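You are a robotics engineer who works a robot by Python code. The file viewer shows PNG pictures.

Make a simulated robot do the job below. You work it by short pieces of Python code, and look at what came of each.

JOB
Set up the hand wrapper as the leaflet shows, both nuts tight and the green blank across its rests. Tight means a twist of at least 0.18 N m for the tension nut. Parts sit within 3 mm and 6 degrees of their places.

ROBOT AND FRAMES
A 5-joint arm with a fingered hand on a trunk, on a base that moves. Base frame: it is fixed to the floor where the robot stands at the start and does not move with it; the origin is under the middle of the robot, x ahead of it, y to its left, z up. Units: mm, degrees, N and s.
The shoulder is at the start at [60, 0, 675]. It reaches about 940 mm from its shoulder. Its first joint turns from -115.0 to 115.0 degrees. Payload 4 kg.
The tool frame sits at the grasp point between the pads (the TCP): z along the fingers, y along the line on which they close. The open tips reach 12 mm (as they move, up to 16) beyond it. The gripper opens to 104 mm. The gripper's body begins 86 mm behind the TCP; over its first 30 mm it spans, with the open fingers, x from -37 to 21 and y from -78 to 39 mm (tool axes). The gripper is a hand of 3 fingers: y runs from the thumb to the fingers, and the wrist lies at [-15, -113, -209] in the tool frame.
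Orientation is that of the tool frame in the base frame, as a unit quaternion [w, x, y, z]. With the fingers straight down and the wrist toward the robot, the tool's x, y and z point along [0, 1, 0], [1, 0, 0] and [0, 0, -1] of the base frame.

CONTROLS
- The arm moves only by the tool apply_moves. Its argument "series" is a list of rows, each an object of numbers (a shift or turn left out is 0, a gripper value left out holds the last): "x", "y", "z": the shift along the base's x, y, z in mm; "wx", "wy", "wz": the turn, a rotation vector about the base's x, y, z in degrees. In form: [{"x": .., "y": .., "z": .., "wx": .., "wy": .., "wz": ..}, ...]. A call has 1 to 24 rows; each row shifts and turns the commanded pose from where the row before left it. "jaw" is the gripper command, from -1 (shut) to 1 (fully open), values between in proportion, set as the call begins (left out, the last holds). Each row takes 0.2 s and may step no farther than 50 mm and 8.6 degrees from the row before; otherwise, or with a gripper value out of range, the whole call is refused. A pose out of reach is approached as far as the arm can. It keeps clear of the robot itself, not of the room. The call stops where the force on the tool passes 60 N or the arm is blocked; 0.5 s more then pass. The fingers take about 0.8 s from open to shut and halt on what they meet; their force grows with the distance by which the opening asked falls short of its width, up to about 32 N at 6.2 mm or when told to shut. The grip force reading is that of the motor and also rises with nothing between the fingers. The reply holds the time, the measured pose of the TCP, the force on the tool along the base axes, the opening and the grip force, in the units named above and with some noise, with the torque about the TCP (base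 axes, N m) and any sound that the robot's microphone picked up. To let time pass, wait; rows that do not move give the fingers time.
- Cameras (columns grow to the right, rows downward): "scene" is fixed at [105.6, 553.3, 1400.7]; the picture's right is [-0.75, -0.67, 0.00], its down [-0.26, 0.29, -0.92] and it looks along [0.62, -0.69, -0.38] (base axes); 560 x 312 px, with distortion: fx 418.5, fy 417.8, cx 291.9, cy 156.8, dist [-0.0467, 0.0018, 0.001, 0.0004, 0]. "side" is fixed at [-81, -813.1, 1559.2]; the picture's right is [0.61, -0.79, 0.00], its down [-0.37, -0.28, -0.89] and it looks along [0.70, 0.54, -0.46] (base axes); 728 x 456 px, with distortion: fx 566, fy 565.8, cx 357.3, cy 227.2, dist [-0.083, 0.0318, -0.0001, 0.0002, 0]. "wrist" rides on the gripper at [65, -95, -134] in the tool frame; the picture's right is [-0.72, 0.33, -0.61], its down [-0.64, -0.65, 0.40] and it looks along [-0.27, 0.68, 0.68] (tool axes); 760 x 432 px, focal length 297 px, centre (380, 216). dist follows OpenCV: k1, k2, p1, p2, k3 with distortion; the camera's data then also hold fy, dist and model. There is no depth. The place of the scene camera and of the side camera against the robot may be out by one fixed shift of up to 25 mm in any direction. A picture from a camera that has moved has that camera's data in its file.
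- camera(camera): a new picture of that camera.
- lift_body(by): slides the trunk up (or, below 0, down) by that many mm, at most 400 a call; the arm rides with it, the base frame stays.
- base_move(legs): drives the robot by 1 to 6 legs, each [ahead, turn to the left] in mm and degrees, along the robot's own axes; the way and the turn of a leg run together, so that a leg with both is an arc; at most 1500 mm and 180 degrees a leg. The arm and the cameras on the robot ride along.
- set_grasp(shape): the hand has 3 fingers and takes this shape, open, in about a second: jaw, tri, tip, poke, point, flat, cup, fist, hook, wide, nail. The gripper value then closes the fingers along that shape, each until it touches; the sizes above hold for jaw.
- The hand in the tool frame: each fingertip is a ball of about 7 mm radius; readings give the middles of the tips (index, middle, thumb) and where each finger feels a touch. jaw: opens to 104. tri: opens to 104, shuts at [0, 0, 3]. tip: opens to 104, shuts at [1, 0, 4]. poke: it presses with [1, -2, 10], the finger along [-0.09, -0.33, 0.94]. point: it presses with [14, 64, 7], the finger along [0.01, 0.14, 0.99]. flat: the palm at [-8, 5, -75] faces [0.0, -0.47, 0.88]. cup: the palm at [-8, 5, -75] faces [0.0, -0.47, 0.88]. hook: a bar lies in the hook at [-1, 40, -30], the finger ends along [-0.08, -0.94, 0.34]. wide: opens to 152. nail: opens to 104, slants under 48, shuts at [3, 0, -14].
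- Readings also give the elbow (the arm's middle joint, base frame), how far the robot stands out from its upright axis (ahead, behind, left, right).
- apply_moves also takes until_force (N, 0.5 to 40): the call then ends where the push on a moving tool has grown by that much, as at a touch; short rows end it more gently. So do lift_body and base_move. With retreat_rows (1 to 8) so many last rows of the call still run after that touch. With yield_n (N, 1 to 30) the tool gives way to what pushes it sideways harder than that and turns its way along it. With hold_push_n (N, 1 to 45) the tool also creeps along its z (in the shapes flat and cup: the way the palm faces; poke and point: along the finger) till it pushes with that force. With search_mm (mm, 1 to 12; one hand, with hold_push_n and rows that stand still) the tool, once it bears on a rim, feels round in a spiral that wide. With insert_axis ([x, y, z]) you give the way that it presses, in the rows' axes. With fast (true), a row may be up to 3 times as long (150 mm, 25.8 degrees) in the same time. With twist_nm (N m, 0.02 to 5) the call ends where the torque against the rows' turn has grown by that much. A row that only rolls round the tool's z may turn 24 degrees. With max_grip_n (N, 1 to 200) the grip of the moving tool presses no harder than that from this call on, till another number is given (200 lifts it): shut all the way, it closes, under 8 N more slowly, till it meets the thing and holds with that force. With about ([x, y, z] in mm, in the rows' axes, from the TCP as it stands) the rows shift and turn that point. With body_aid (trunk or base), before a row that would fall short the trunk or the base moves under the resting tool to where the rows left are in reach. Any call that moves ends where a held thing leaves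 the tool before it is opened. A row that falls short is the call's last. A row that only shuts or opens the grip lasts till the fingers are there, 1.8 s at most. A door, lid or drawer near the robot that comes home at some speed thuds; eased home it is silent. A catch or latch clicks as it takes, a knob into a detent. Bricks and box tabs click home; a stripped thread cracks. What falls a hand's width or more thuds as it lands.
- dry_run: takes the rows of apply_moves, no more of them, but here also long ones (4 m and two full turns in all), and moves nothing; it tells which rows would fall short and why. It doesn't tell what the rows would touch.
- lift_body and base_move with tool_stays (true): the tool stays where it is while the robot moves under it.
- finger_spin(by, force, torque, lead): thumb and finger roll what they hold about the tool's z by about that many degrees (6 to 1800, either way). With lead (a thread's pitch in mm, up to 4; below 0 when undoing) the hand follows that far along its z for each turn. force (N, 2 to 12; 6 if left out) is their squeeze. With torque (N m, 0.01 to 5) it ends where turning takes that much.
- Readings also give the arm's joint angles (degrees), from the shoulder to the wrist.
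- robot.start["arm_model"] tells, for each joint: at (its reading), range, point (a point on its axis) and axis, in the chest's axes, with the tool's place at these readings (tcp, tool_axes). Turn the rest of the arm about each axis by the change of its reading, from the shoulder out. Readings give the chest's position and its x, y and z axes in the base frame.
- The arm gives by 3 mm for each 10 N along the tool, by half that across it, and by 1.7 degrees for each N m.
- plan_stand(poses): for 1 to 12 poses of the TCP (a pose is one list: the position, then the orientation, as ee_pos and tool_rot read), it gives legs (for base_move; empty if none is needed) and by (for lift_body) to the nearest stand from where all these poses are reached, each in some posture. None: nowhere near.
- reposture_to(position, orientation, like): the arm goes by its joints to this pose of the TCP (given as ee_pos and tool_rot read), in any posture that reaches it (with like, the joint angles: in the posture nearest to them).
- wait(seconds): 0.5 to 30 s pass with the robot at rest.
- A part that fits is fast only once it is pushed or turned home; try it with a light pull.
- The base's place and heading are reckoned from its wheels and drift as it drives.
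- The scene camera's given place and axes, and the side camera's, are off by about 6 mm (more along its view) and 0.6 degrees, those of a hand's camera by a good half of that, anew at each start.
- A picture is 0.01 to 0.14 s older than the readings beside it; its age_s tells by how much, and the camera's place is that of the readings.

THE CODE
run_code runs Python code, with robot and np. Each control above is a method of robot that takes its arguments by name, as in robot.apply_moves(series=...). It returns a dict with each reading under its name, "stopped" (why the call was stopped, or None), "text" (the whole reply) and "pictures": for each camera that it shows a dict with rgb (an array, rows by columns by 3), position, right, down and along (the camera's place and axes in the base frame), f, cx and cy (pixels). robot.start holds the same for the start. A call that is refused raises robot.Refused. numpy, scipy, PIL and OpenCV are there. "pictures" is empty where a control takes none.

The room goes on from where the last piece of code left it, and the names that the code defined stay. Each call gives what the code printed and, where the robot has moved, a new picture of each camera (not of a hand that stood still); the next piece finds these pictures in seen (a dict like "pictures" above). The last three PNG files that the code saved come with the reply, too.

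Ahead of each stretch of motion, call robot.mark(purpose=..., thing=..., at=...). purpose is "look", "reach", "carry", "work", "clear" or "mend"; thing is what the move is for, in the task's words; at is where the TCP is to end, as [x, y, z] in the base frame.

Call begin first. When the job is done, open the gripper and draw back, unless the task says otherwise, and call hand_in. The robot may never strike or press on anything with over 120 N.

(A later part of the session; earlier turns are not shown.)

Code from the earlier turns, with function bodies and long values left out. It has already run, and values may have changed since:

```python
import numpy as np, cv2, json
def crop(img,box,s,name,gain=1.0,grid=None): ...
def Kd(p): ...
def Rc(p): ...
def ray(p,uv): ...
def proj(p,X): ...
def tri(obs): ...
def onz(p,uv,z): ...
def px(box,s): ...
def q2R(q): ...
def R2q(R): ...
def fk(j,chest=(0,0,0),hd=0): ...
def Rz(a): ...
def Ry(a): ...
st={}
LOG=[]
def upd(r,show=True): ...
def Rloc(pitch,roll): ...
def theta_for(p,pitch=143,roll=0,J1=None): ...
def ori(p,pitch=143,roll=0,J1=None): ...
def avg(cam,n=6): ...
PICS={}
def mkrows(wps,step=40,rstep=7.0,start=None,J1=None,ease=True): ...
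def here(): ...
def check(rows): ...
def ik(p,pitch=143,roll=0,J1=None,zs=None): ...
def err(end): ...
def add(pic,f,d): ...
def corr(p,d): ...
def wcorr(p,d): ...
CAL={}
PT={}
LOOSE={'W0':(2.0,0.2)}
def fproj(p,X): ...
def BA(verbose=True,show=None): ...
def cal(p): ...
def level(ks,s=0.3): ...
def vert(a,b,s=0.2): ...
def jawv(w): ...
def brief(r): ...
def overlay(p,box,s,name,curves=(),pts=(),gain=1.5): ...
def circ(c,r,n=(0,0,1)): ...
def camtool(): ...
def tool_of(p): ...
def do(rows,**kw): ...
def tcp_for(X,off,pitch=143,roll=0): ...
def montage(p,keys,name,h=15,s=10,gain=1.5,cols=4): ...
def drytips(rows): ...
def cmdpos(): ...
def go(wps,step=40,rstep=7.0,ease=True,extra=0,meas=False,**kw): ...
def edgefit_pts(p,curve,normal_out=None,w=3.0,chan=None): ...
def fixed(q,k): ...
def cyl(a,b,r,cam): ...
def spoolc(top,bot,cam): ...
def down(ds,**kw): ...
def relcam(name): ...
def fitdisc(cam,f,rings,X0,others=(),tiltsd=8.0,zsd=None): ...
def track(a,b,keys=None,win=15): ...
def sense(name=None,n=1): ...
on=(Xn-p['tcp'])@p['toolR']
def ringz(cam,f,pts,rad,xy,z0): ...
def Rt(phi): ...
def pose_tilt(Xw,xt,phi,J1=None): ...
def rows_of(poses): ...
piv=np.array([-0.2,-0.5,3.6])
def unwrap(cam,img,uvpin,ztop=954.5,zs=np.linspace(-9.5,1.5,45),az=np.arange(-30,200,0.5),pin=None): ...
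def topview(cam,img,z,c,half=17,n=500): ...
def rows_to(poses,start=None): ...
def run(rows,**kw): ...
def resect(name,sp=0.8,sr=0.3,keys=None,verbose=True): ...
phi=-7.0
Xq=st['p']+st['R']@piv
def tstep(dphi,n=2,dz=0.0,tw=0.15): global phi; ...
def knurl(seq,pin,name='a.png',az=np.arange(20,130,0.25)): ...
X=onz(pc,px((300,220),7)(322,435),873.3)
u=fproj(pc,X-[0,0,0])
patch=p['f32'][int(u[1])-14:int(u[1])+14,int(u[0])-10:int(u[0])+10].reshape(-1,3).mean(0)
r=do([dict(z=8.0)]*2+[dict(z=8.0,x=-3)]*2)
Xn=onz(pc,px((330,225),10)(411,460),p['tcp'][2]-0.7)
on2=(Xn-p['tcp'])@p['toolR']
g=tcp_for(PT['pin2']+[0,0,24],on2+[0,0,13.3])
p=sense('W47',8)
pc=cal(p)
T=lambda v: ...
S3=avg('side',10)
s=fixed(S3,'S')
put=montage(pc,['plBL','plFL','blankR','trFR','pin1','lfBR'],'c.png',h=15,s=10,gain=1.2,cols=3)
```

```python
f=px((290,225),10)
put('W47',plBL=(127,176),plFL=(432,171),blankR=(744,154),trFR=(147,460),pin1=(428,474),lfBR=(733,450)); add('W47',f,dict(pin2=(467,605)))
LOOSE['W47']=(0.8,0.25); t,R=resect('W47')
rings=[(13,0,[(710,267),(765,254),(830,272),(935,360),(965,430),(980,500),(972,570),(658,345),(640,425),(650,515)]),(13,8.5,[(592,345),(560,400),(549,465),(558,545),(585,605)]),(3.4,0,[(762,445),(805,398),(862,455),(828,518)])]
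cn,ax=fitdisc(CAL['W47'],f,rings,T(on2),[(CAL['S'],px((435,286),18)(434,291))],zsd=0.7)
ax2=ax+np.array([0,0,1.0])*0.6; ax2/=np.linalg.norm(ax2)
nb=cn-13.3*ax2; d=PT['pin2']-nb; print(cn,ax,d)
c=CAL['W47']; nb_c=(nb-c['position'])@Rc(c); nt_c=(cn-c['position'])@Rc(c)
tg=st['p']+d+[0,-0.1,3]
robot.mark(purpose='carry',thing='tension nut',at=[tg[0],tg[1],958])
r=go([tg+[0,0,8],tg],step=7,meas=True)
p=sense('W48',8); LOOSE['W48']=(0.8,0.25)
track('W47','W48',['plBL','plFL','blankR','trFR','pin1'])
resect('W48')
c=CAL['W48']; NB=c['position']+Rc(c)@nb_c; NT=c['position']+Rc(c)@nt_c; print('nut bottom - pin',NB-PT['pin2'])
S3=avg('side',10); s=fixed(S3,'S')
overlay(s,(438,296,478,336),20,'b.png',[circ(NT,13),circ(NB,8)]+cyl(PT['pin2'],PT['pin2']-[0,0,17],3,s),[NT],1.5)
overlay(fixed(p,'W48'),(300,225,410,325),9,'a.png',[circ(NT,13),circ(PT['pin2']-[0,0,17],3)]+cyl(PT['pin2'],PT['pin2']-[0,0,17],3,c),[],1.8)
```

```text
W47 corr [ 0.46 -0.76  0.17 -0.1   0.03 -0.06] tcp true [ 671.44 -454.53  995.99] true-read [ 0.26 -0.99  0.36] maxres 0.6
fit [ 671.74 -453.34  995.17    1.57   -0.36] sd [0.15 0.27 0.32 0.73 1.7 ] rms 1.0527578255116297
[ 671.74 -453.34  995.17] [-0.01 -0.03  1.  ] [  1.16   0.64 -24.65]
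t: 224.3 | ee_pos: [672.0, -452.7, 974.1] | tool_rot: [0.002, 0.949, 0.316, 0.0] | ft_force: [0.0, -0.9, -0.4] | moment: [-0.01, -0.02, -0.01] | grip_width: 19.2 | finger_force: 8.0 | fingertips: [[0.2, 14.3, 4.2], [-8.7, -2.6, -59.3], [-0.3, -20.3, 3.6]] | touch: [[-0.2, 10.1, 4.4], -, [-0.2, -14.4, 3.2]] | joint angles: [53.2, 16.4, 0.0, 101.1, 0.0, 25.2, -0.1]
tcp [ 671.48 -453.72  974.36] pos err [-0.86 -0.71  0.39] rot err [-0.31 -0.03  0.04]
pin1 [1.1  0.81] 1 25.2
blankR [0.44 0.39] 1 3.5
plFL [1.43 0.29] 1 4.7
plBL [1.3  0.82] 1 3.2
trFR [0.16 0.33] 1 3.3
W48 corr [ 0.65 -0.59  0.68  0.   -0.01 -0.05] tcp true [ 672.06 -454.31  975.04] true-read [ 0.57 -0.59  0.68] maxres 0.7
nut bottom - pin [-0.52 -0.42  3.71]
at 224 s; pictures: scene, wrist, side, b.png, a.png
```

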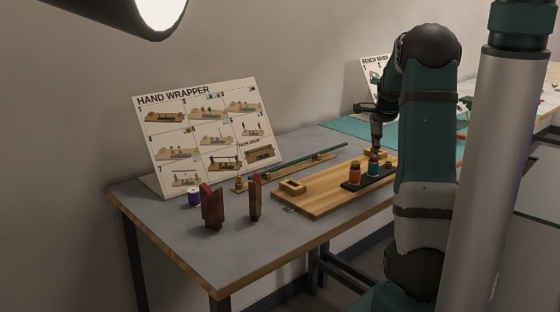

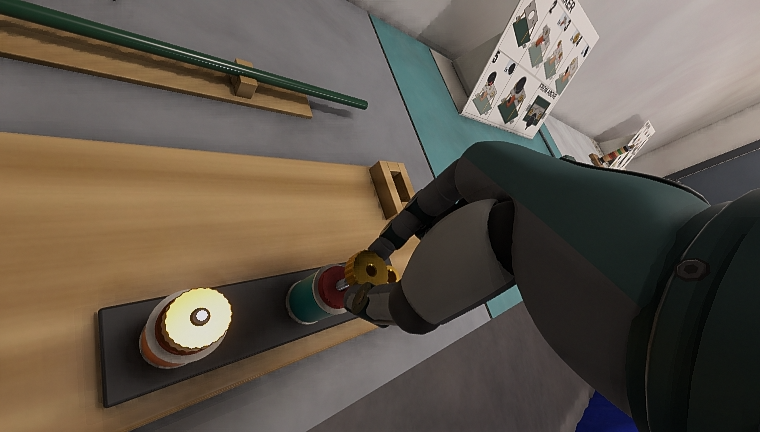

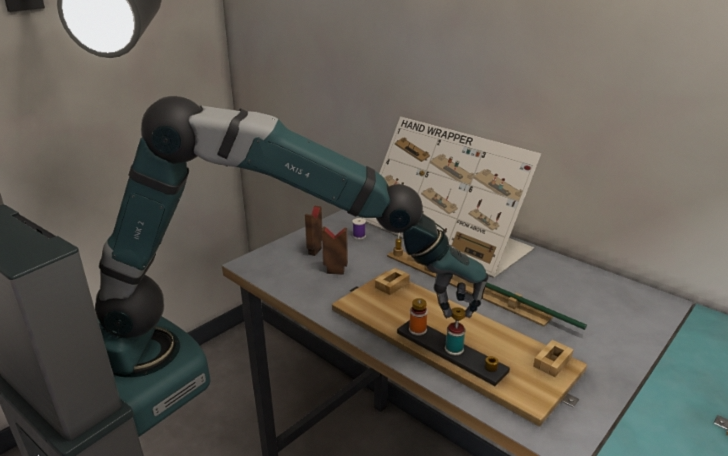

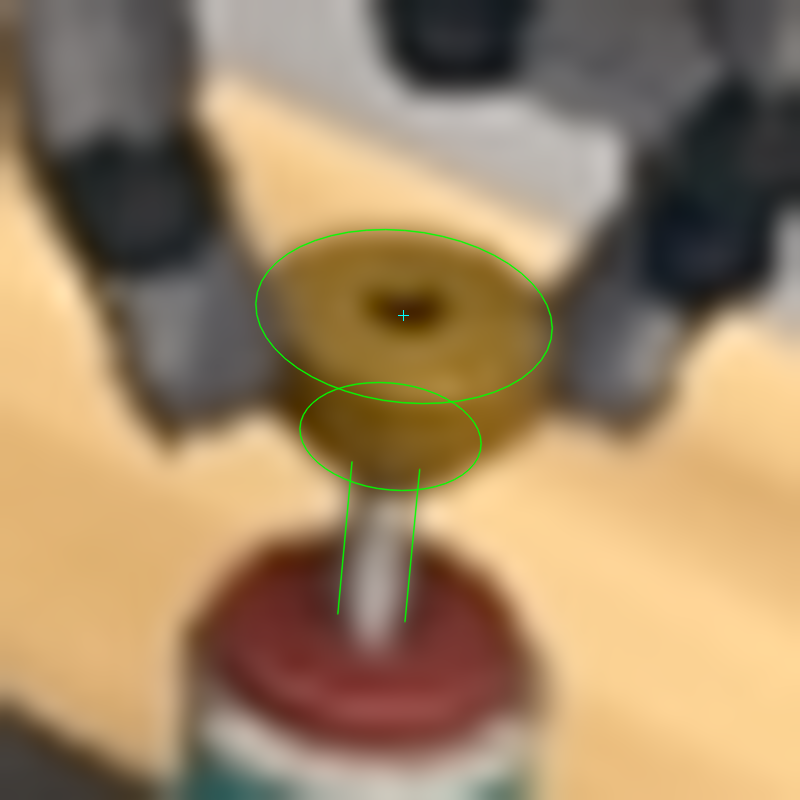

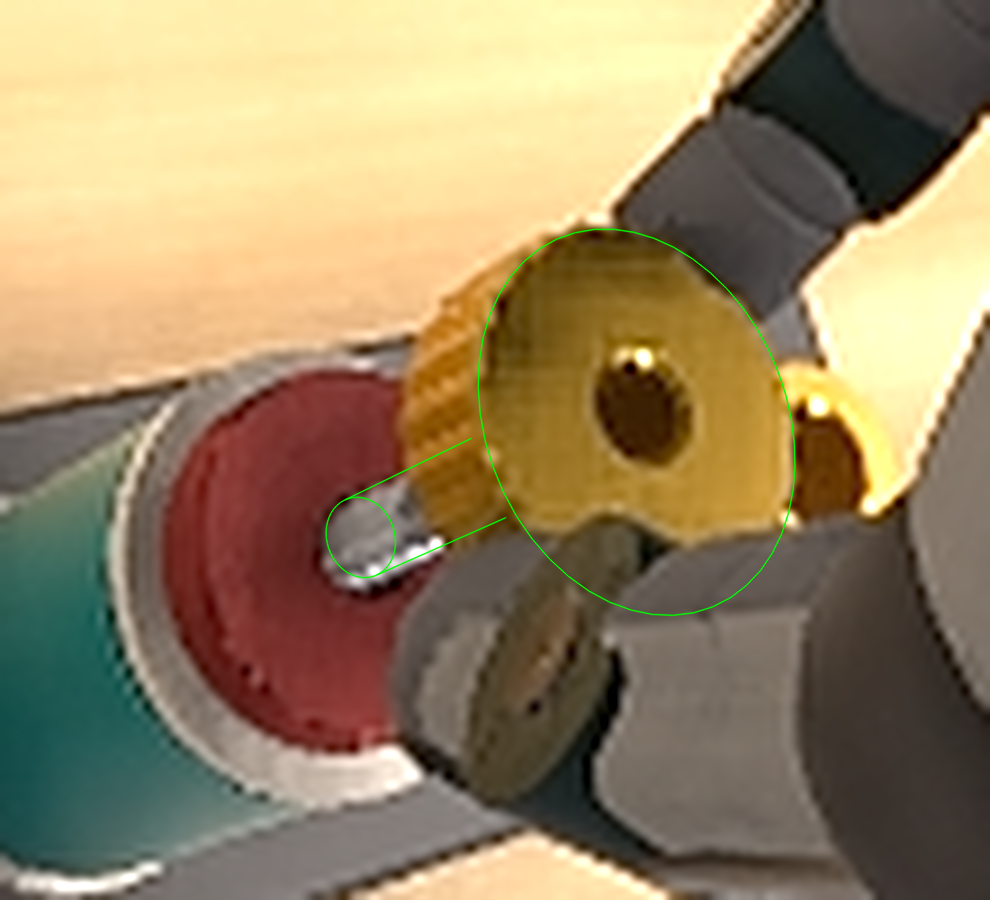

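```python
robot.mark(purpose='carry',thing='tension nut',at=[672,-453.3,957])
r=do([dict(x=0.45,y=0.4,z=-0.8)]+[dict(z=-0.8)]*8+[dict(z=-1.2)]*10, until_force=2)
p=sense('n2a',4)
crop(p['f32'],(300,200,460,330),6,'a.png',gain=1.6)
```

```text
t: 228.4 | ee_pos: [672.4, -452.3, 958.3] | tool_rot: [0.001, 0.949, 0.315, 0.001] | ft_force: [-1.4, 0.8, -1.6] | moment: [0.02, -0.02, -0.01] | grip_width: 20.3 | finger_force: 7.4 | fingertips: [[0.2, 14.3, 4.2], [-8.7, -2.6, -59.3], [-0.3, -20.3, 3.6]] | touch: [[0.2, 9.7, 4.2], -, [-0.2, -15.0, 3.0]] | joint angles: [53.2, 17.3, 0.0, 102.6, 0.0, 22.9, 0.2] | stopped in row 18: the force on the tool changed by as much as was asked; the commanded pose now lies on the row's line, as far along as the tool got
tcp [ 671.53 -452.43  958.26]
at 228 s; pictures: scene, wrist, side, a.png
```

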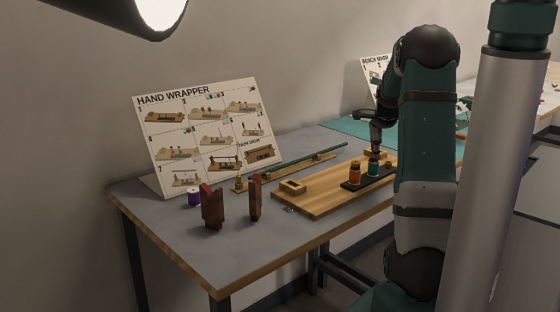

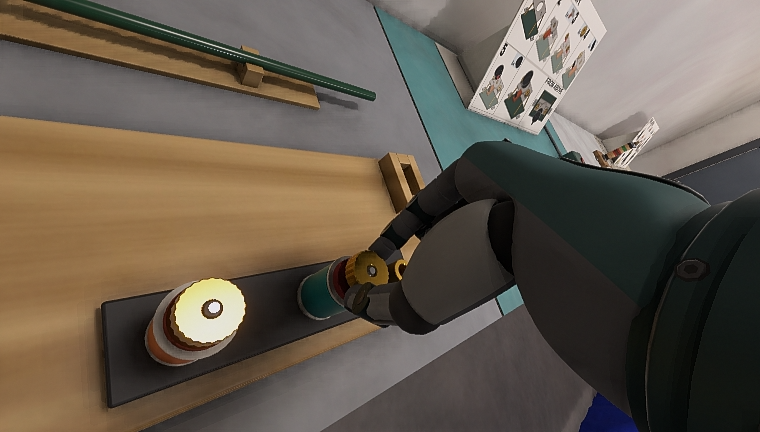

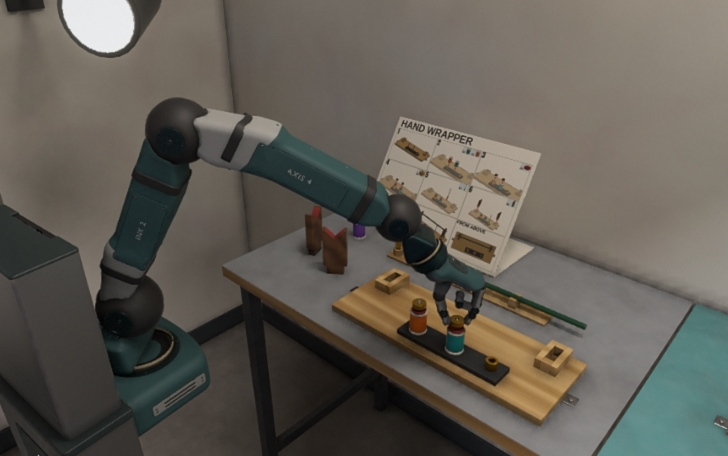

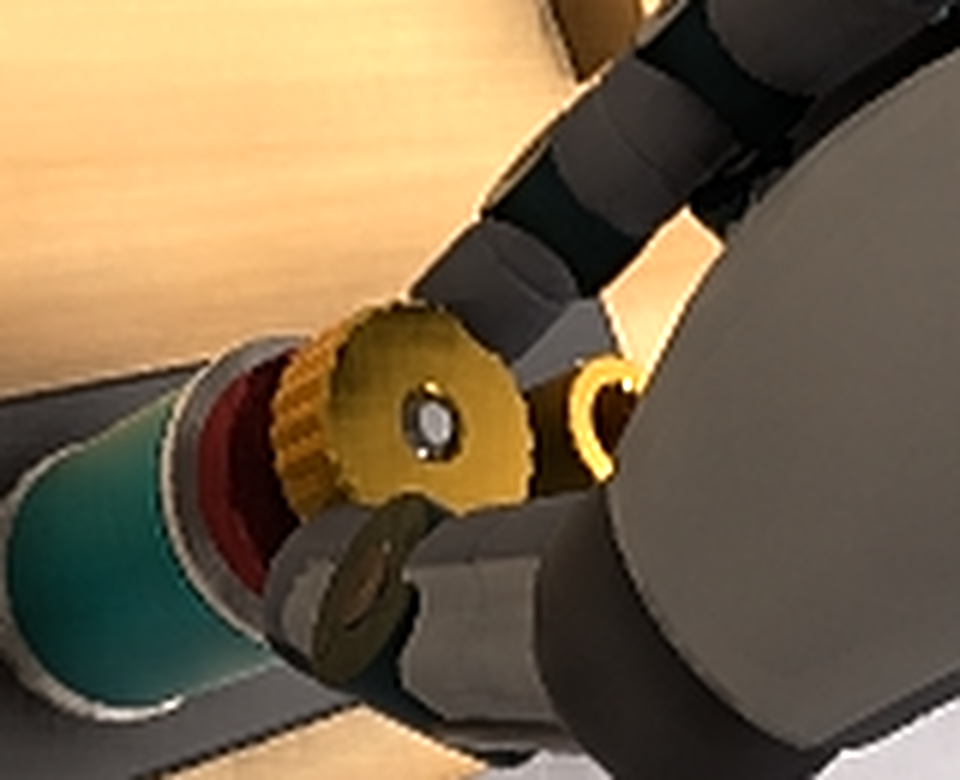

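```python
robot.mark(purpose='work',thing='tension nut',at=[672,-452.5,954])
r=robot.finger_spin(by=1440, force=8, torque=0.12, lead=1.25); upd(r,False); print(r['text'])
p=sense('n2b',4); print(st['p'])
crop(p['f32'],(300,200,460,330),6,'a.png',gain=1.6)
```

```text
t: 279.9
ee_pos: [673.2, -452.7, 953.9]
tool_rot: [0.001, 0.949, 0.314, 0.002]
ft_force: [-0.4, -0.4, -0.9]
mean force: [-0.72, 0.13, -0.04]
moment: [0.01, -0.01, -0.02]
grip_width: 20.8
finger_force: 9.2
shape: tip
fingertips: [[0.7, 15.2, 4.0], [-8.0, -2.2, -59.1], [-0.3, -20.3, 3.6]]
touch: [[1.3, 10.1, 4.1], -, [-0.4, -15.4, 3.5]]
joint angles: [53.2, 17.6, 0.0, 102.8, 0.0, 22.4, 0.2]
elbow: [399.4, -109.8, 1309.9]
trunk travel left (down, up): [-512.0, 478.0]
robot x, y, heading: [253.5, -0.4, -0.2]
stands out: [459.0, 286.0, 326.0, 500.0]
chest position: [254.8, 0.7, 998.1]
chest axes: [[1.0, -0.0005, 0.0], [0.0005, 1.0, 0.0001], [0.0, -0.0001, 1.0]]
fingers rolled: 899.0
strokes: 23
stopped: the wrist has no room to roll
[ 672.6  -453.64  954.73]
at 280 s; pictures: scene, wrist, side, a.png
```

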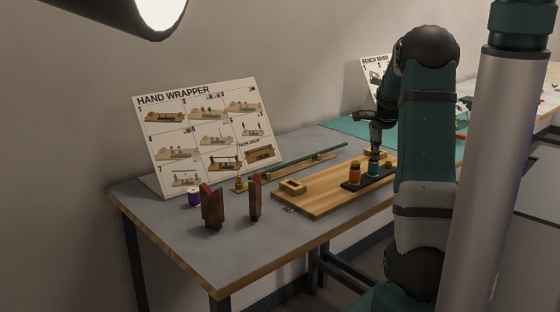

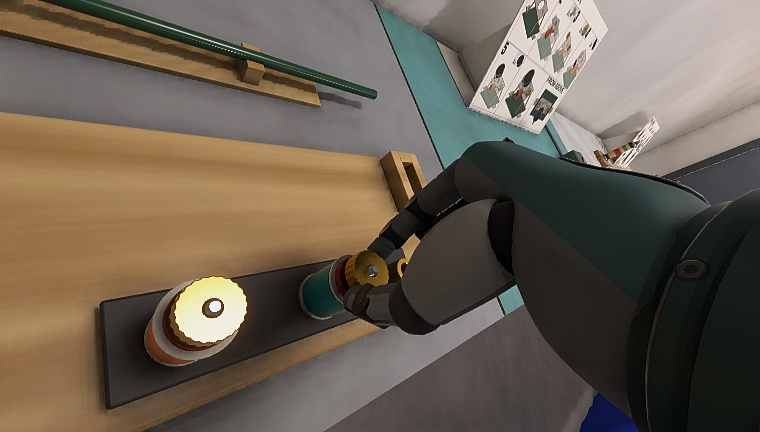

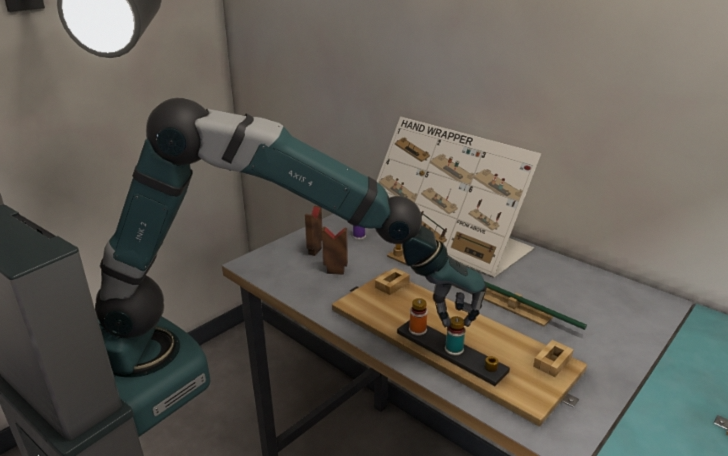

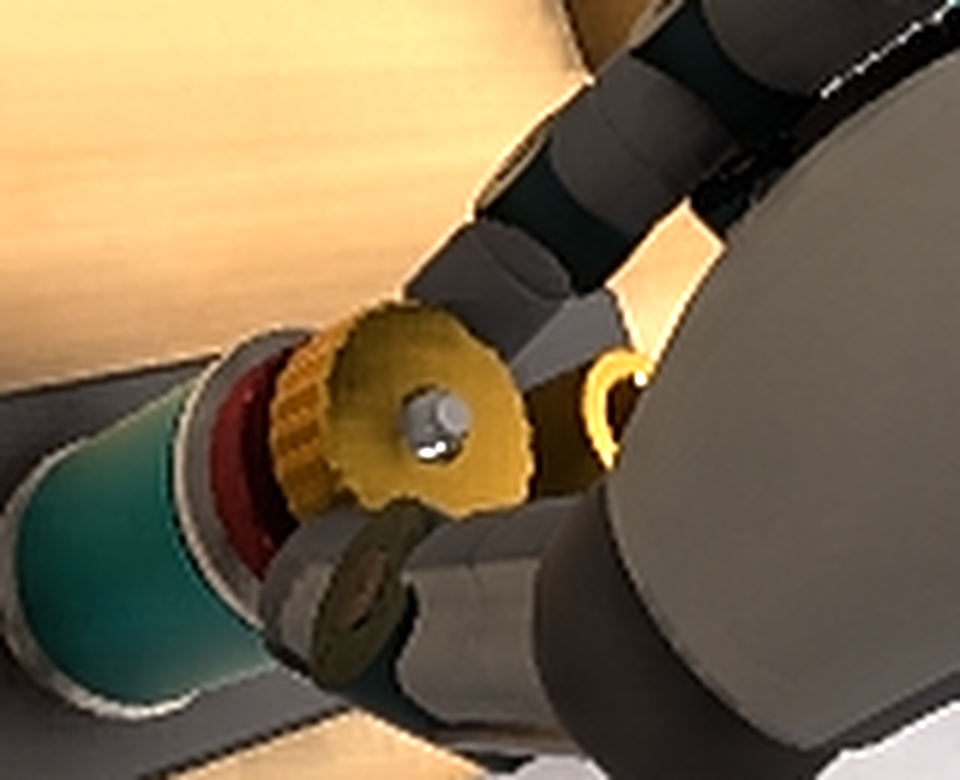

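```python
p=sense('n2b',8)
print(sorted(PT.keys()))
print([k for k in PICS])
put=montage(cal(p),[k for k in PT if 5<fproj(cal(p),PT[k])[0]<755 and 5<fproj(cal(p),PT[k])[1]<427 and (PT[k]-cal(p)['position'])@cal(p)['along']>0],'b.png',cols=5,h=12,s=9)
c=cal(p)
overlay(c,(340,235,410,305),14,'a.png',curves=[circ(np.r_[PT['pin2'][:2],954.5],12.0)],pts=[PT['pin2']])
```

```text
['bBL', 'bBR', 'bFL', 'bFR', 'blankL', 'blankR', 'guidering', 'guidetop', 'lfBL', 'lfBR', 'lfTL', 'lfTR', 'mLBL', 'mLBR', 'mLFL', 'mLFR', 'mortL', 'mortR', 'n1', 'n2', 'orange', 'orange2', 'pin1', 'pin1b', 'pin2', 'pin2b', 'plBL', 'plBR', 'plFL', 'plFR', 'purple', 'sock', 'tcorner', 'teal', 'trFL', 'trFR', 'w1', 'w2']
['W0', 'W1', 'W2', 'W3', 'S', 'C', 'W4', 'W5', 'W6', 'W7', 'W8', 'W9', 'W10', 'W11', 'W12', 'W13', 'W14', 'W15', 'W16', 'W17', 'W18', 'W19', 'W20', 'W21', 'W22', 'W23', 'W24', 'W25', 'W26', 'W27', 'W28', 'W29', 'W30', 'W31', 'W32', 'W33', 'W34', 'W35', 'W36', 'W37', 'W38', 'W39', 'W40', 'W41', 'W42', 'W43', 'T0', 'T1', 'T2', 'T3', 'T4', 'W44', 'W45', 'W46', 'W47', 'W48', 'n2a', 'n2b']
at 280 s; pictures: b.png, a.png
```

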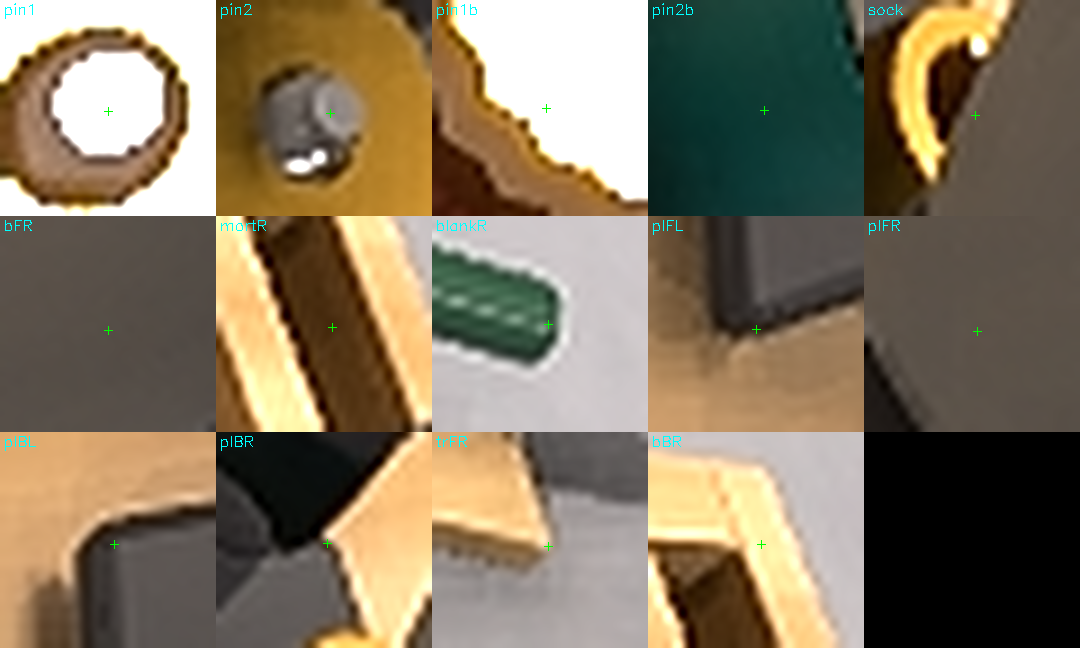

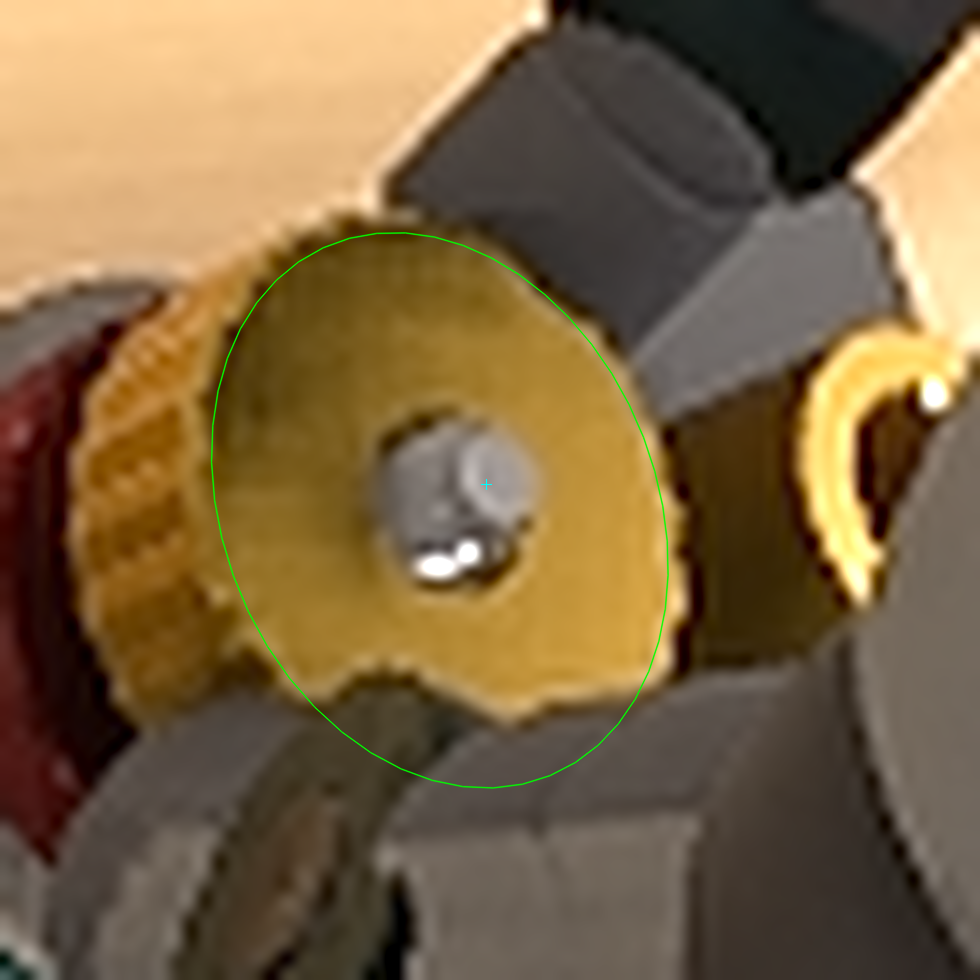

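```python
print('Xq old',Xq,'piv',piv,'phi',phi)
Xq1_old=np.array(Xq)
r0=st['r']; tch=np.array([t for t in r0['touch'] if t is not None]); cen=tch.mean(0)
print('centre in tool',cen)
X2r=st['p']+st['R']@cen; print('nut2 by readings',X2r)
put('n2b',pin1=(108,104),pin2=(337,106),trFR=(549,546))
t,R=resect('n2b',keys=['pin1','pin2','trFR'])
print('pin2 in cam-tool',R.T@(PT['pin2']-t))
pivJ=np.array([-2.6,-1.0,3.6])
Xg2=np.r_[X2r[:2],949.4]
poses=[(st['p'].copy(),st['R'].copy())]*2+[(st['p']+[0,0,6],st['R'].copy())]+[pose_tilt(Xg2+[0,0,z],pivJ,f)[:2] for z,f in((16,-2.5),(26,-5),(30,-7))]
rows=rows_of([poses[0]]+poses)
print(np.round([[v for v in q.values()] for q in rows],1)); print(check(rows))
```

```text
Xq old [ 681.09 -367.48  949.61] piv [-0.2 -0.5  3.6] phi 2.0
centre in tool [ 0.45 -2.65  3.8 ]
nut2 by readings [ 671.4  -451.24  950.92]
n2b corr [-0.49 -0.18 -0.56  0.05 -0.11 -0.01] tcp true [ 672.37 -453.68  954.06] true-read [-0.24 -0.05 -0.67] maxres 0.2
pin2 in cam-tool [ 1.21 -0.61 -3.17]
[[ 0.   0.   0.   0.   0.   0. ]
 [ 0.   0.   0.   0.   0.   0. ]
 [ 0.   0.   6.   0.   0.   0. ]
 [ 1.5  3.4  8.2 -1.5  2.1  4.1]
 [ 0.   0.3  9.9 -1.7  1.8  3.6]
 [ 0.   0.2  3.9 -1.4  1.4  2.8]]
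(True, 'every row is in reach\nfingertips at the last pose, as now bent (base frame): [[687.0, -458.0, 979.0], [673.0, -448.0, 1042.0], [661.0, -435.0, 980.0]]')
at 280 s; pictures: scene, wrist, side
```

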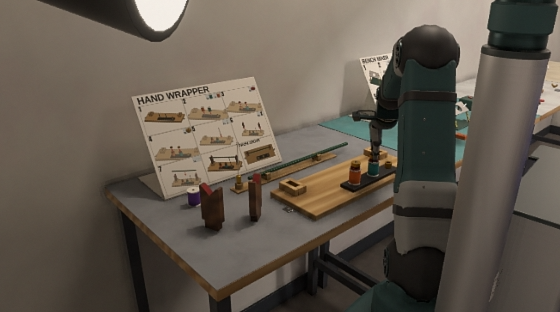

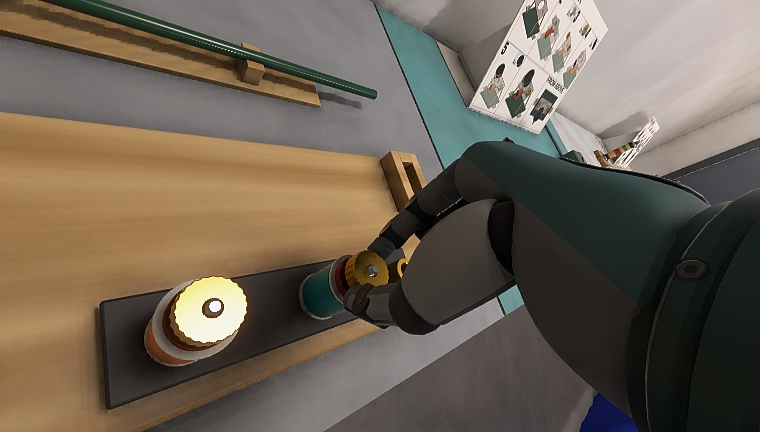

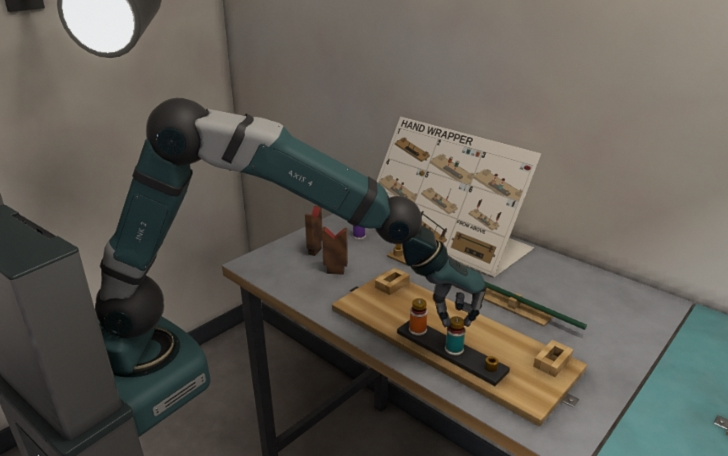

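```python
Xg2=np.r_[672.2,-451.8,949.4]
poses=[(st['p'].copy(),st['R'].copy())]*2+[(st['p']+[0,0,6],st['R'].copy())]+[pose_tilt(Xg2+[0,0,z],pivJ,f)[:2] for z,f in((16,-2.5),(26,-5),(30,-7))]
rows=rows_of([poses[0]]+poses)
robot.mark(purpose='clear',thing='tension nut',at=[float(v) for v in poses[-1][0]])
r=do(rows,jaw=jawv(46),max_grip_n=200)
robot.mark(purpose='reach',thing='tension nut',at=[float(v) for v in pose_tilt(Xg2,pivJ,-7)[0]])
r=robot.set_grasp(shape='jaw'); upd(r,False); brief(r)
p=sense('n2c',6); print(st['p'])
c=cal(p)
put=montage(c,['pin1','pin2','sock','trFR','plFL','plBL','mortR','blankR'],'b.png',cols=4,h=14,s=9)
```

```text
t: 282.4 | ee_pos: [675.0, -449.3, 983.1] | tool_rot: [0.022, 0.915, 0.398, -0.056] | ft_force: [0.7, -0.2, -0.7] | moment: [0.0, 0.01, -0.02] | grip_width: 44.8 | finger_force: 0.1 | fingertips: [[0.3, 29.9, 4.3], [-9.3, -4.0, -46.9], [0.7, -31.2, 2.6]] | joint angles: [52.0, 15.7, 0.0, 100.3, 0.0, 26.5, -11.4]
tcp [ 675.06 -450.16  982.72]
t: 283.3 | ee_pos: [675.0, -449.2, 983.1] | tool_rot: [0.023, 0.915, 0.398, -0.056] | ft_force: [0.4, -0.2, 0.1] | moment: [-0.01, 0.0, 0.02] | grip_width: 98.3 | finger_force: 0.0 | fingertips: [[6.6, 57.0, 3.8], [-10.7, 51.6, 5.1], [0.3, -59.3, 1.4]] | joint angles: [52.0, 15.7, 0.0, 100.4, 0.0, 26.5, -11.4]
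[ 675.03 -450.04  982.76]
at 283 s; pictures: scene, wrist, side, b.png
```

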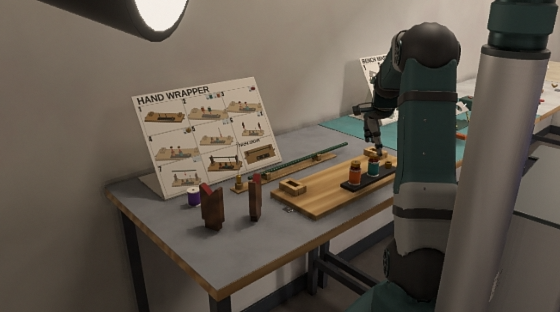

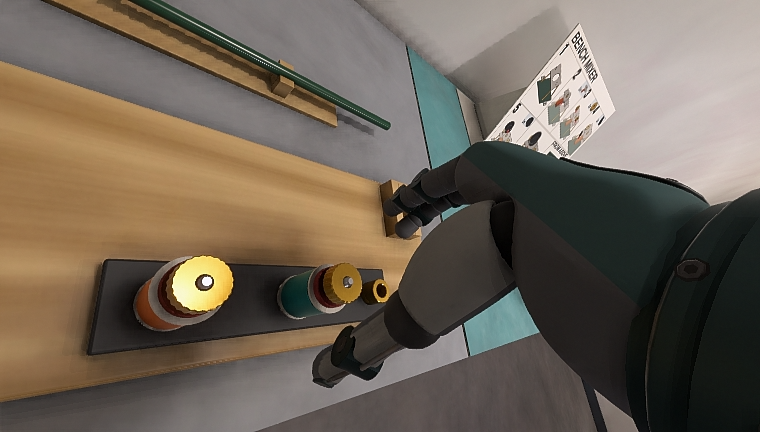

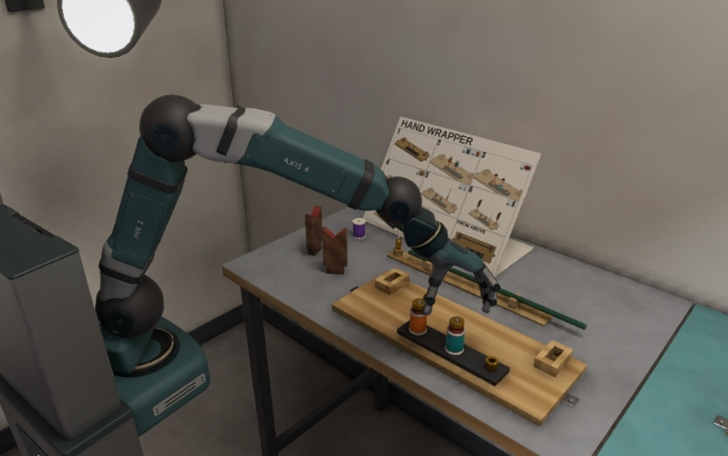

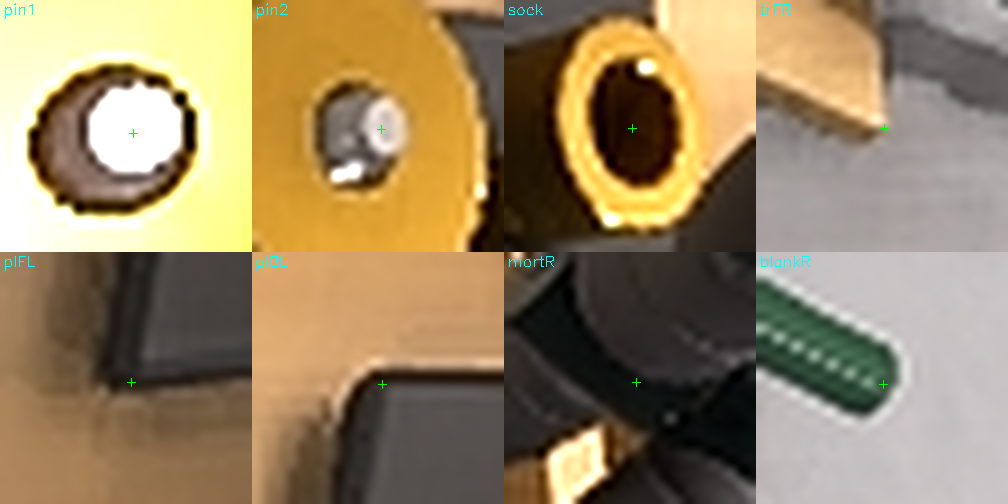

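```python
for t in LOG:
    if 'touch' in t:
        L=dict(l.split(': ',1) for l in t.split('\n') if ': ' in l)
        if L.get('shape')=='jaw' or 230>float(L['t'])>175: print(L['t'],L['shape'],L['grip_width'],L['finger_force'],L['fingertips'],L['touch'],L['moment'],L['ft_force'])
put('n2c',pin1=(135,128),pin2=(384,125),sock=(634,123),trFR=(886,125))
t,R=resect('n2c')
print('pin2 in cam-tool',R.T@(PT['pin2']-t))
```

```text
17.9 jaw 24.8 17.9 [[6.5, 18.3, 4.6], [-10.7, 20.0, 3.2], [1.1, -21.6, 3.0]] [[4.5, 14.6, 4.1], [-7.8, 16.0, 4.7], [-0.1, -16.8, 3.3]] [0.01, 0.03, -0.01] [0.9, -1.0, -0.5]
20.8 jaw 24.4 18.3 [[5.8, 18.3, 3.7], [-10.7, 20.0, 3.2], [1.1, -21.6, 3.0]] [[4.0, 15.4, 3.3], [-9.0, 15.4, 3.7], [-1.2, -16.1, 2.6]] [0.0, 0.02, 0.02] [-0.8, 0.0, -0.8]
22.9 jaw 24.4 17.7 [[5.8, 18.3, 3.7], [-10.7, 20.0, 3.2], [1.1, -21.6, 3.0]] [[4.2, 14.6, 3.9], [-7.8, 15.8, 4.5], [-0.3, -16.0, 2.7]] [0.02, -0.06, 0.0] [-0.4, 0.5, 0.1]
26.5 jaw 24.5 17.5 [[5.8, 18.3, 3.7], [-11.1, 18.3, 3.3], [1.1, -21.6, 3.0]] [[4.4, 14.5, 4.7], [-7.6, 15.5, 3.2], [1.1, -16.1, 2.8]] [-0.02, -0.03, -0.01] [-0.7, -0.2, 4.6]
35.0 jaw 24.5 18.2 [[5.9, 17.0, 4.5], [-10.7, 18.7, 3.4], [0.2, -21.8, 2.9]] [[4.0, 12.4, 3.9], [-10.0, 15.4, 4.1], [-0.3, -17.3, 3.3]] [0.03, 0.01, 0.01] [-0.5, 0.1, -0.4]
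39.9 jaw 22.4 18.6 [[5.9, 17.0, 4.5], [-10.7, 18.7, 3.4], [0.5, -22.1, 3.5]] [[4.1, 13.2, 4.0], [-9.5, 14.4, 3.9], [0.7, -17.4, 3.1]] [-0.03, -0.03, 0.01] [0.1, 0.3, -0.2]
42.2 jaw 22.7 18.0 [[5.9, 17.0, 4.5], [-11.3, 18.2, 4.0], [2.1, -22.0, 3.3]] [[5.0, 13.1, 3.3], [-9.7, 14.4, 4.3], [1.5, -16.7, 3.3]] [-0.01, -0.03, 0.01] [0.3, 1.5, 0.3]
45.7 jaw 23.3 18.6 [[5.9, 17.0, 4.5], [-11.3, 18.2, 4.0], [0.4, -20.7, 3.1]] [[5.1, 13.1, 3.8], [-10.1, 14.6, 3.7], [0.1, -16.2, 2.0]] [-0.01, 0.0, -0.05] [1.8, 1.7, 2.7]
188.5 tip 21.0 8.6 [[-0.1, 15.5, 3.9], [-8.7, -1.9, -57.8], [-0.2, -19.5, 3.4]] [[0.0, 12.0, 4.3], -, [-0.5, -12.5, 2.9]] [0.03, -0.04, -0.01] [0.0, -1.2, 0.2]
189.2 tip 19.5 24.0 [[1.5, 16.3, 3.4], [-8.2, -2.0, -58.6], [0.2, -18.0, 3.4]] [[1.5, 11.9, 4.0], -, [0.1, -12.9, 3.3]] [-0.03, -0.01, -0.05] [-1.3, -1.0, -0.7]
192.3 tip 17.9 23.9 [[0.1, 15.9, 4.0], [-8.2, -2.0, -58.6], [-1.2, -18.2, 1.9]] [[1.0, 11.6, 4.0], -, [0.2, -12.4, 3.6]] [0.0, 0.02, 0.18] [-0.9, -1.9, 0.6]
194.9 tip 8.0 23.5 [[1.0, 8.3, 3.0], [-8.2, -2.0, -58.6], [10.1, 7.3, -4.4]] [[3.7, 7.6, 1.0], -, -] [-0.04, 0.0, 0.01] [6.8, -9.7, -1.0]
195.8 tip 3.8 24.1 [[0.7, 7.9, 3.7], [-8.2, -2.0, -58.6], [10.6, 8.4, -5.0]] [[3.0, 7.1, 1.2], -, -] [0.02, 0.01, 0.02] [5.9, -9.7, -0.4]
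196.3 tip 3.5 23.3 [[0.7, 7.9, 3.7], [-8.2, -2.0, -58.6], [9.1, 8.0, -3.3]] [[2.1, 6.4, 0.6], -, -] [-0.03, -0.01, 0.0] [6.3, -9.4, -0.9]
196.9 tip 3.5 24.2 [[0.7, 7.9, 3.7], [-8.2, -2.0, -58.6], [9.1, 8.0, -3.3]] [[2.2, 7.1, 1.0], -, -] [-0.02, -0.03, 0.0] [6.1, -10.6, -1.7]
203.6 tip 17.8 32.5 [[0.0, 15.2, 3.1], [-7.8, -2.9, -54.7], [-0.7, -18.3, 3.6]] [[-0.5, 11.7, 2.9], -, [-0.2, -13.7, 3.1]] [0.01, 0.0, 0.03] [0.7, 0.5, 0.3]
205.0 tip 17.8 32.1 [[1.4, 15.4, 2.7], [-7.7, -2.1, -57.9], [-2.4, -18.1, 2.0]] [[0.1, 11.7, 5.0], -, [-1.2, -14.4, 2.1]] [0.05, -0.03, 0.13] [1.5, 1.8, 0.1]
205.7 tip 17.3 31.7 [[0.9, 14.6, 3.8], [-7.7, -2.1, -57.9], [-2.4, -18.1, 2.0]] [[0.8, 12.7, 4.1], -, [-0.6, -14.5, 2.1]] [-0.03, -0.02, 0.2] [1.9, 1.8, 0.0]
206.4 tip 17.5 32.2 [[0.9, 14.6, 3.8], [-7.7, -2.1, -57.9], [-0.9, -18.8, 2.4]] [[0.9, 11.0, 3.7], -, [2.4, -12.8, 2.2]] [-0.02, -0.02, 0.11] [-4.6, -2.2, 0.4]
216.6 tip 20.5 8.4 [[0.2, 14.3, 4.2], [-8.4, -2.3, -53.7], [-0.3, -20.3, 3.6]] [[0.5, 11.6, 4.0], -, [-0.3, -14.6, 2.7]] [0.02, 0.0, -0.01] [0.1, -0.5, 0.0]
218.0 tip 19.2 7.8 [[0.2, 14.3, 4.2], [-8.7, -2.6, -59.3], [-0.3, -20.3, 3.6]] [[0.6, 9.7, 3.3], -, [0.1, -15.1, 3.0]] [-0.02, 0.01, 0.02] [-0.6, 0.5, -0.4]
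223.0 tip 19.2 8.0 [[0.2, 14.3, 4.2], [-8.7, -2.6, -59.3], [-0.3, -20.3, 3.6]] [[-0.2, 9.2, 4.2], -, [0.6, -15.0, 3.1]] [0.02, 0.0, -0.02] [-1.0, -0.3, -0.4]
224.3 tip 19.2 8.0 [[0.2, 14.3, 4.2], [-8.7, -2.6, -59.3], [-0.3, -20.3, 3.6]] [[-0.2, 10.1, 4.4], -, [-0.2, -14.4, 3.2]] [-0.01, -0.02, -0.01] [0.0, -0.9, -0.4]
228.4 tip 20.3 7.4 [[0.2, 14.3, 4.2], [-8.7, -2.6, -59.3], [-0.3, -20.3, 3.6]] [[0.2, 9.7, 4.2], -, [-0.2, -15.0, 3.0]] [0.02, -0.02, -0.01] [-1.4, 0.8, -1.6]
n2c corr [-0.14 -0.06 -0.06  0.05  0.04 -0.03] tcp true [ 674.75 -450.    982.59] true-read [-0.28  0.04 -0.17] maxres 0.1
pin2 in cam-tool [ 0.08  0.47 25.54]
at 283 s; pictures: none, as the robot has not moved
```

```python
tgt=np.r_[PT['pin2'][:2],949.3]-R@np.array([-2.3,0.8,3.6]); d=tgt-t; print(d)
fr=np.array([0.25,0.3,0.25,0.15,0.05])
rows=[dict(x=float(d[0]*f),y=float(d[1]*f),z=float(d[2]*f)) for f in fr]
r=run(rows,jaw=jawv(44),until_force=4)
p=sense('n2d',6); track('n2c','n2d',keys=['pin1','pin2','trFR']); t,R=resect('n2d'); print('nut in cam-tool',R.T@(np.r_[PT['pin2'][:2],949.3]-t))
crop(p['f32'],(300,200,460,330),6,'a.png',gain=1.6)
```

```text
[ -0.51   0.06 -29.99]
t: 285.0 | ee_pos: [675.7, -447.8, 951.7] | tool_rot: [0.022, 0.915, 0.398, -0.056] | ft_force: [-0.4, 0.4, 0.0] | moment: [-0.03, 0.01, -0.01] | grip_width: 44.6 | finger_force: 0.1 | fingertips: [[6.5, 28.2, 3.6], [-10.9, 28.8, 4.6], [-0.7, -29.4, 3.1]] | joint angles: [52.1, 17.7, 0.0, 102.9, 0.0, 22.0, -11.4]
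tcp [ 674.8  -449.09  952.03]
pin1 [-2.29 -0.77] 1 25.9
pin2 [-1.72 -0.09] 1 7.6
trFR [-1.09  0.3 ] 1 6.7
n2d corr [-0.64 -0.35  0.09 -0.16  0.01  0.07] tcp true [ 674.29 -449.78  952.48] true-read [-0.51 -0.69  0.45] maxres 0.1
nut in cam-tool [-2.46  0.87  3.51]
at 285 s; pictures: scene, wrist, side, a.png
```

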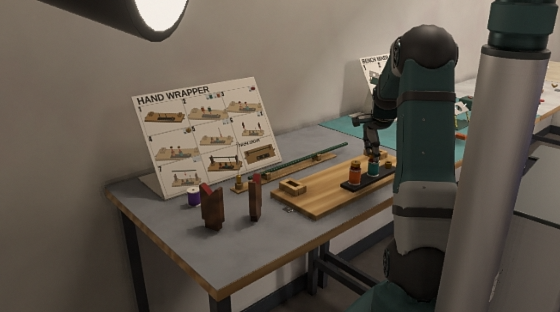

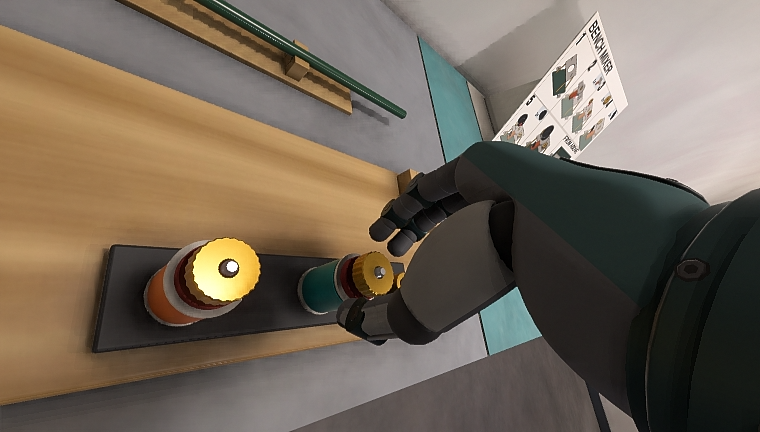

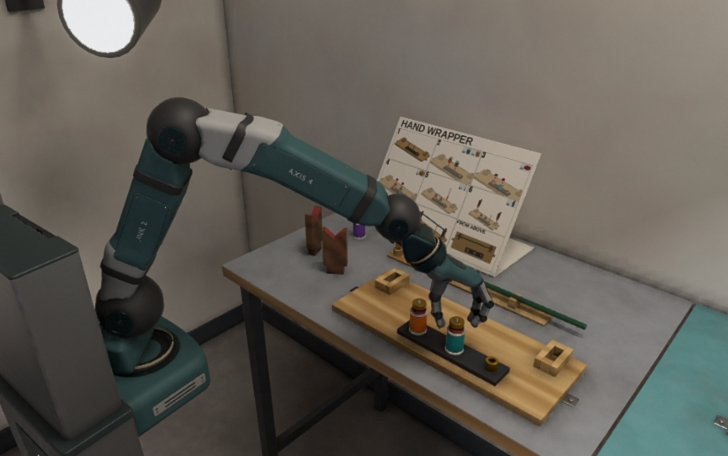

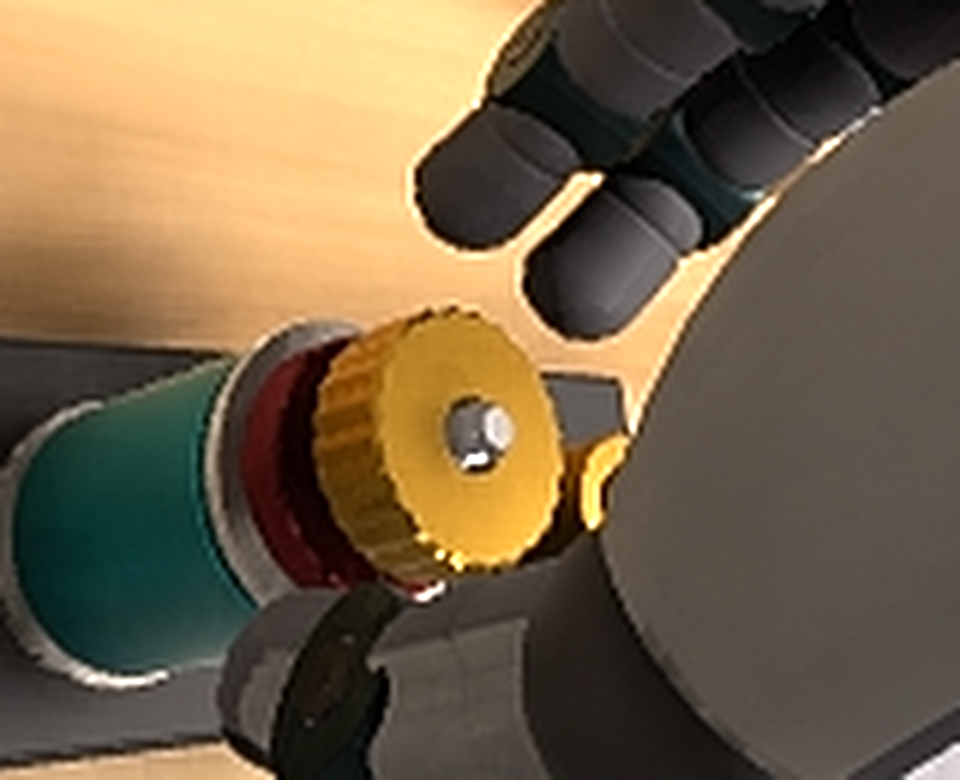

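```python
robot.mark(purpose='work',thing='tension nut',at=[float(v) for v in st['p']])
r=do([dict(x=0.0)],jaw=-1,max_grip_n=200)
print(robot.camera(camera='wrist')['text'])
SEQ=[sense('n2e',4)]
phi=-7.0; piv=np.array([-2.6,-0.8,3.6]); Xq=st['p']+st['R']@piv; print(Xq)
```

```text
t: 286.9 | ee_pos: [676.6, -448.4, 952.1] | tool_rot: [0.022, 0.915, 0.399, -0.056] | ft_force: [-0.9, 1.9, -0.5] | mean force: [0.21, 0.3, 0.12] | moment: [0.03, -0.01, 0.0] | grip_width: 16.4 | finger_force: 31.9 | fingertips: [[3.5, 13.4, 3.5], [-10.6, 14.0, 3.4], [0.1, -17.7, 1.6]] | touch: [[2.3, 10.2, 3.1], [-9.8, 11.4, 2.8], [-0.9, -12.4, 2.5]] | joint angles: [52.0, 17.6, 0.0, 103.0, 0.0, 22.0, -11.4]
tcp [ 675.5  -448.29  951.95]
taken
[ 672.85 -449.94  948.69]
at 287 s; pictures: scene, wrist, side
```

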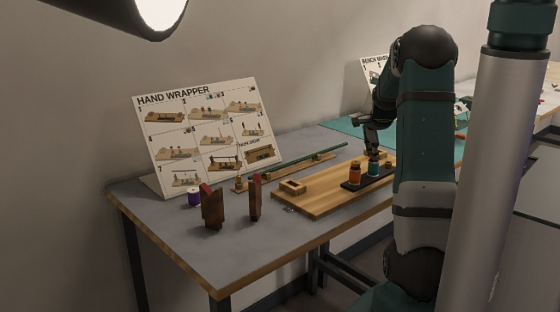

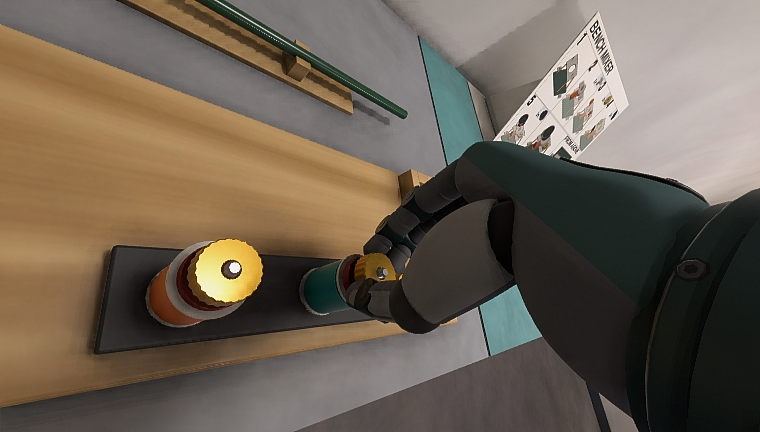

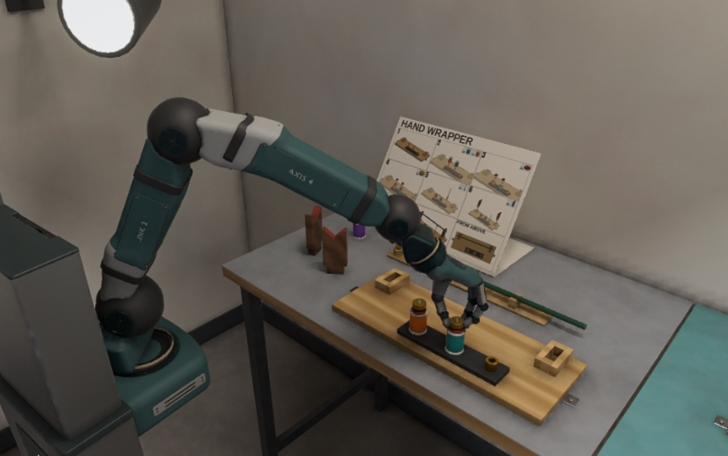

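```python
r=tstep(5.0,n=4,dz=0.3,tw=0.25); Xq=Xq+[0,0,0.3]
knurl(SEQ,PT['pin2'])
```

```text
phi -2.0 yaw -50.0 M [-0.01, 0.03, 0.04] F [-1.3, 3.1, -0.4] grip 32.5 15.5 piv [ 672.89 -449.8   949.22] tips [7.5, 12.5, 2.4] [-2.3, -18.4, 1.6] touch [[5.5, 8.7, 3.2], [-8.5, 10.8, 3.4], [-0.7, -13.1, 1.8]] None
at 288 s; pictures: scene, wrist, side, a.png
```

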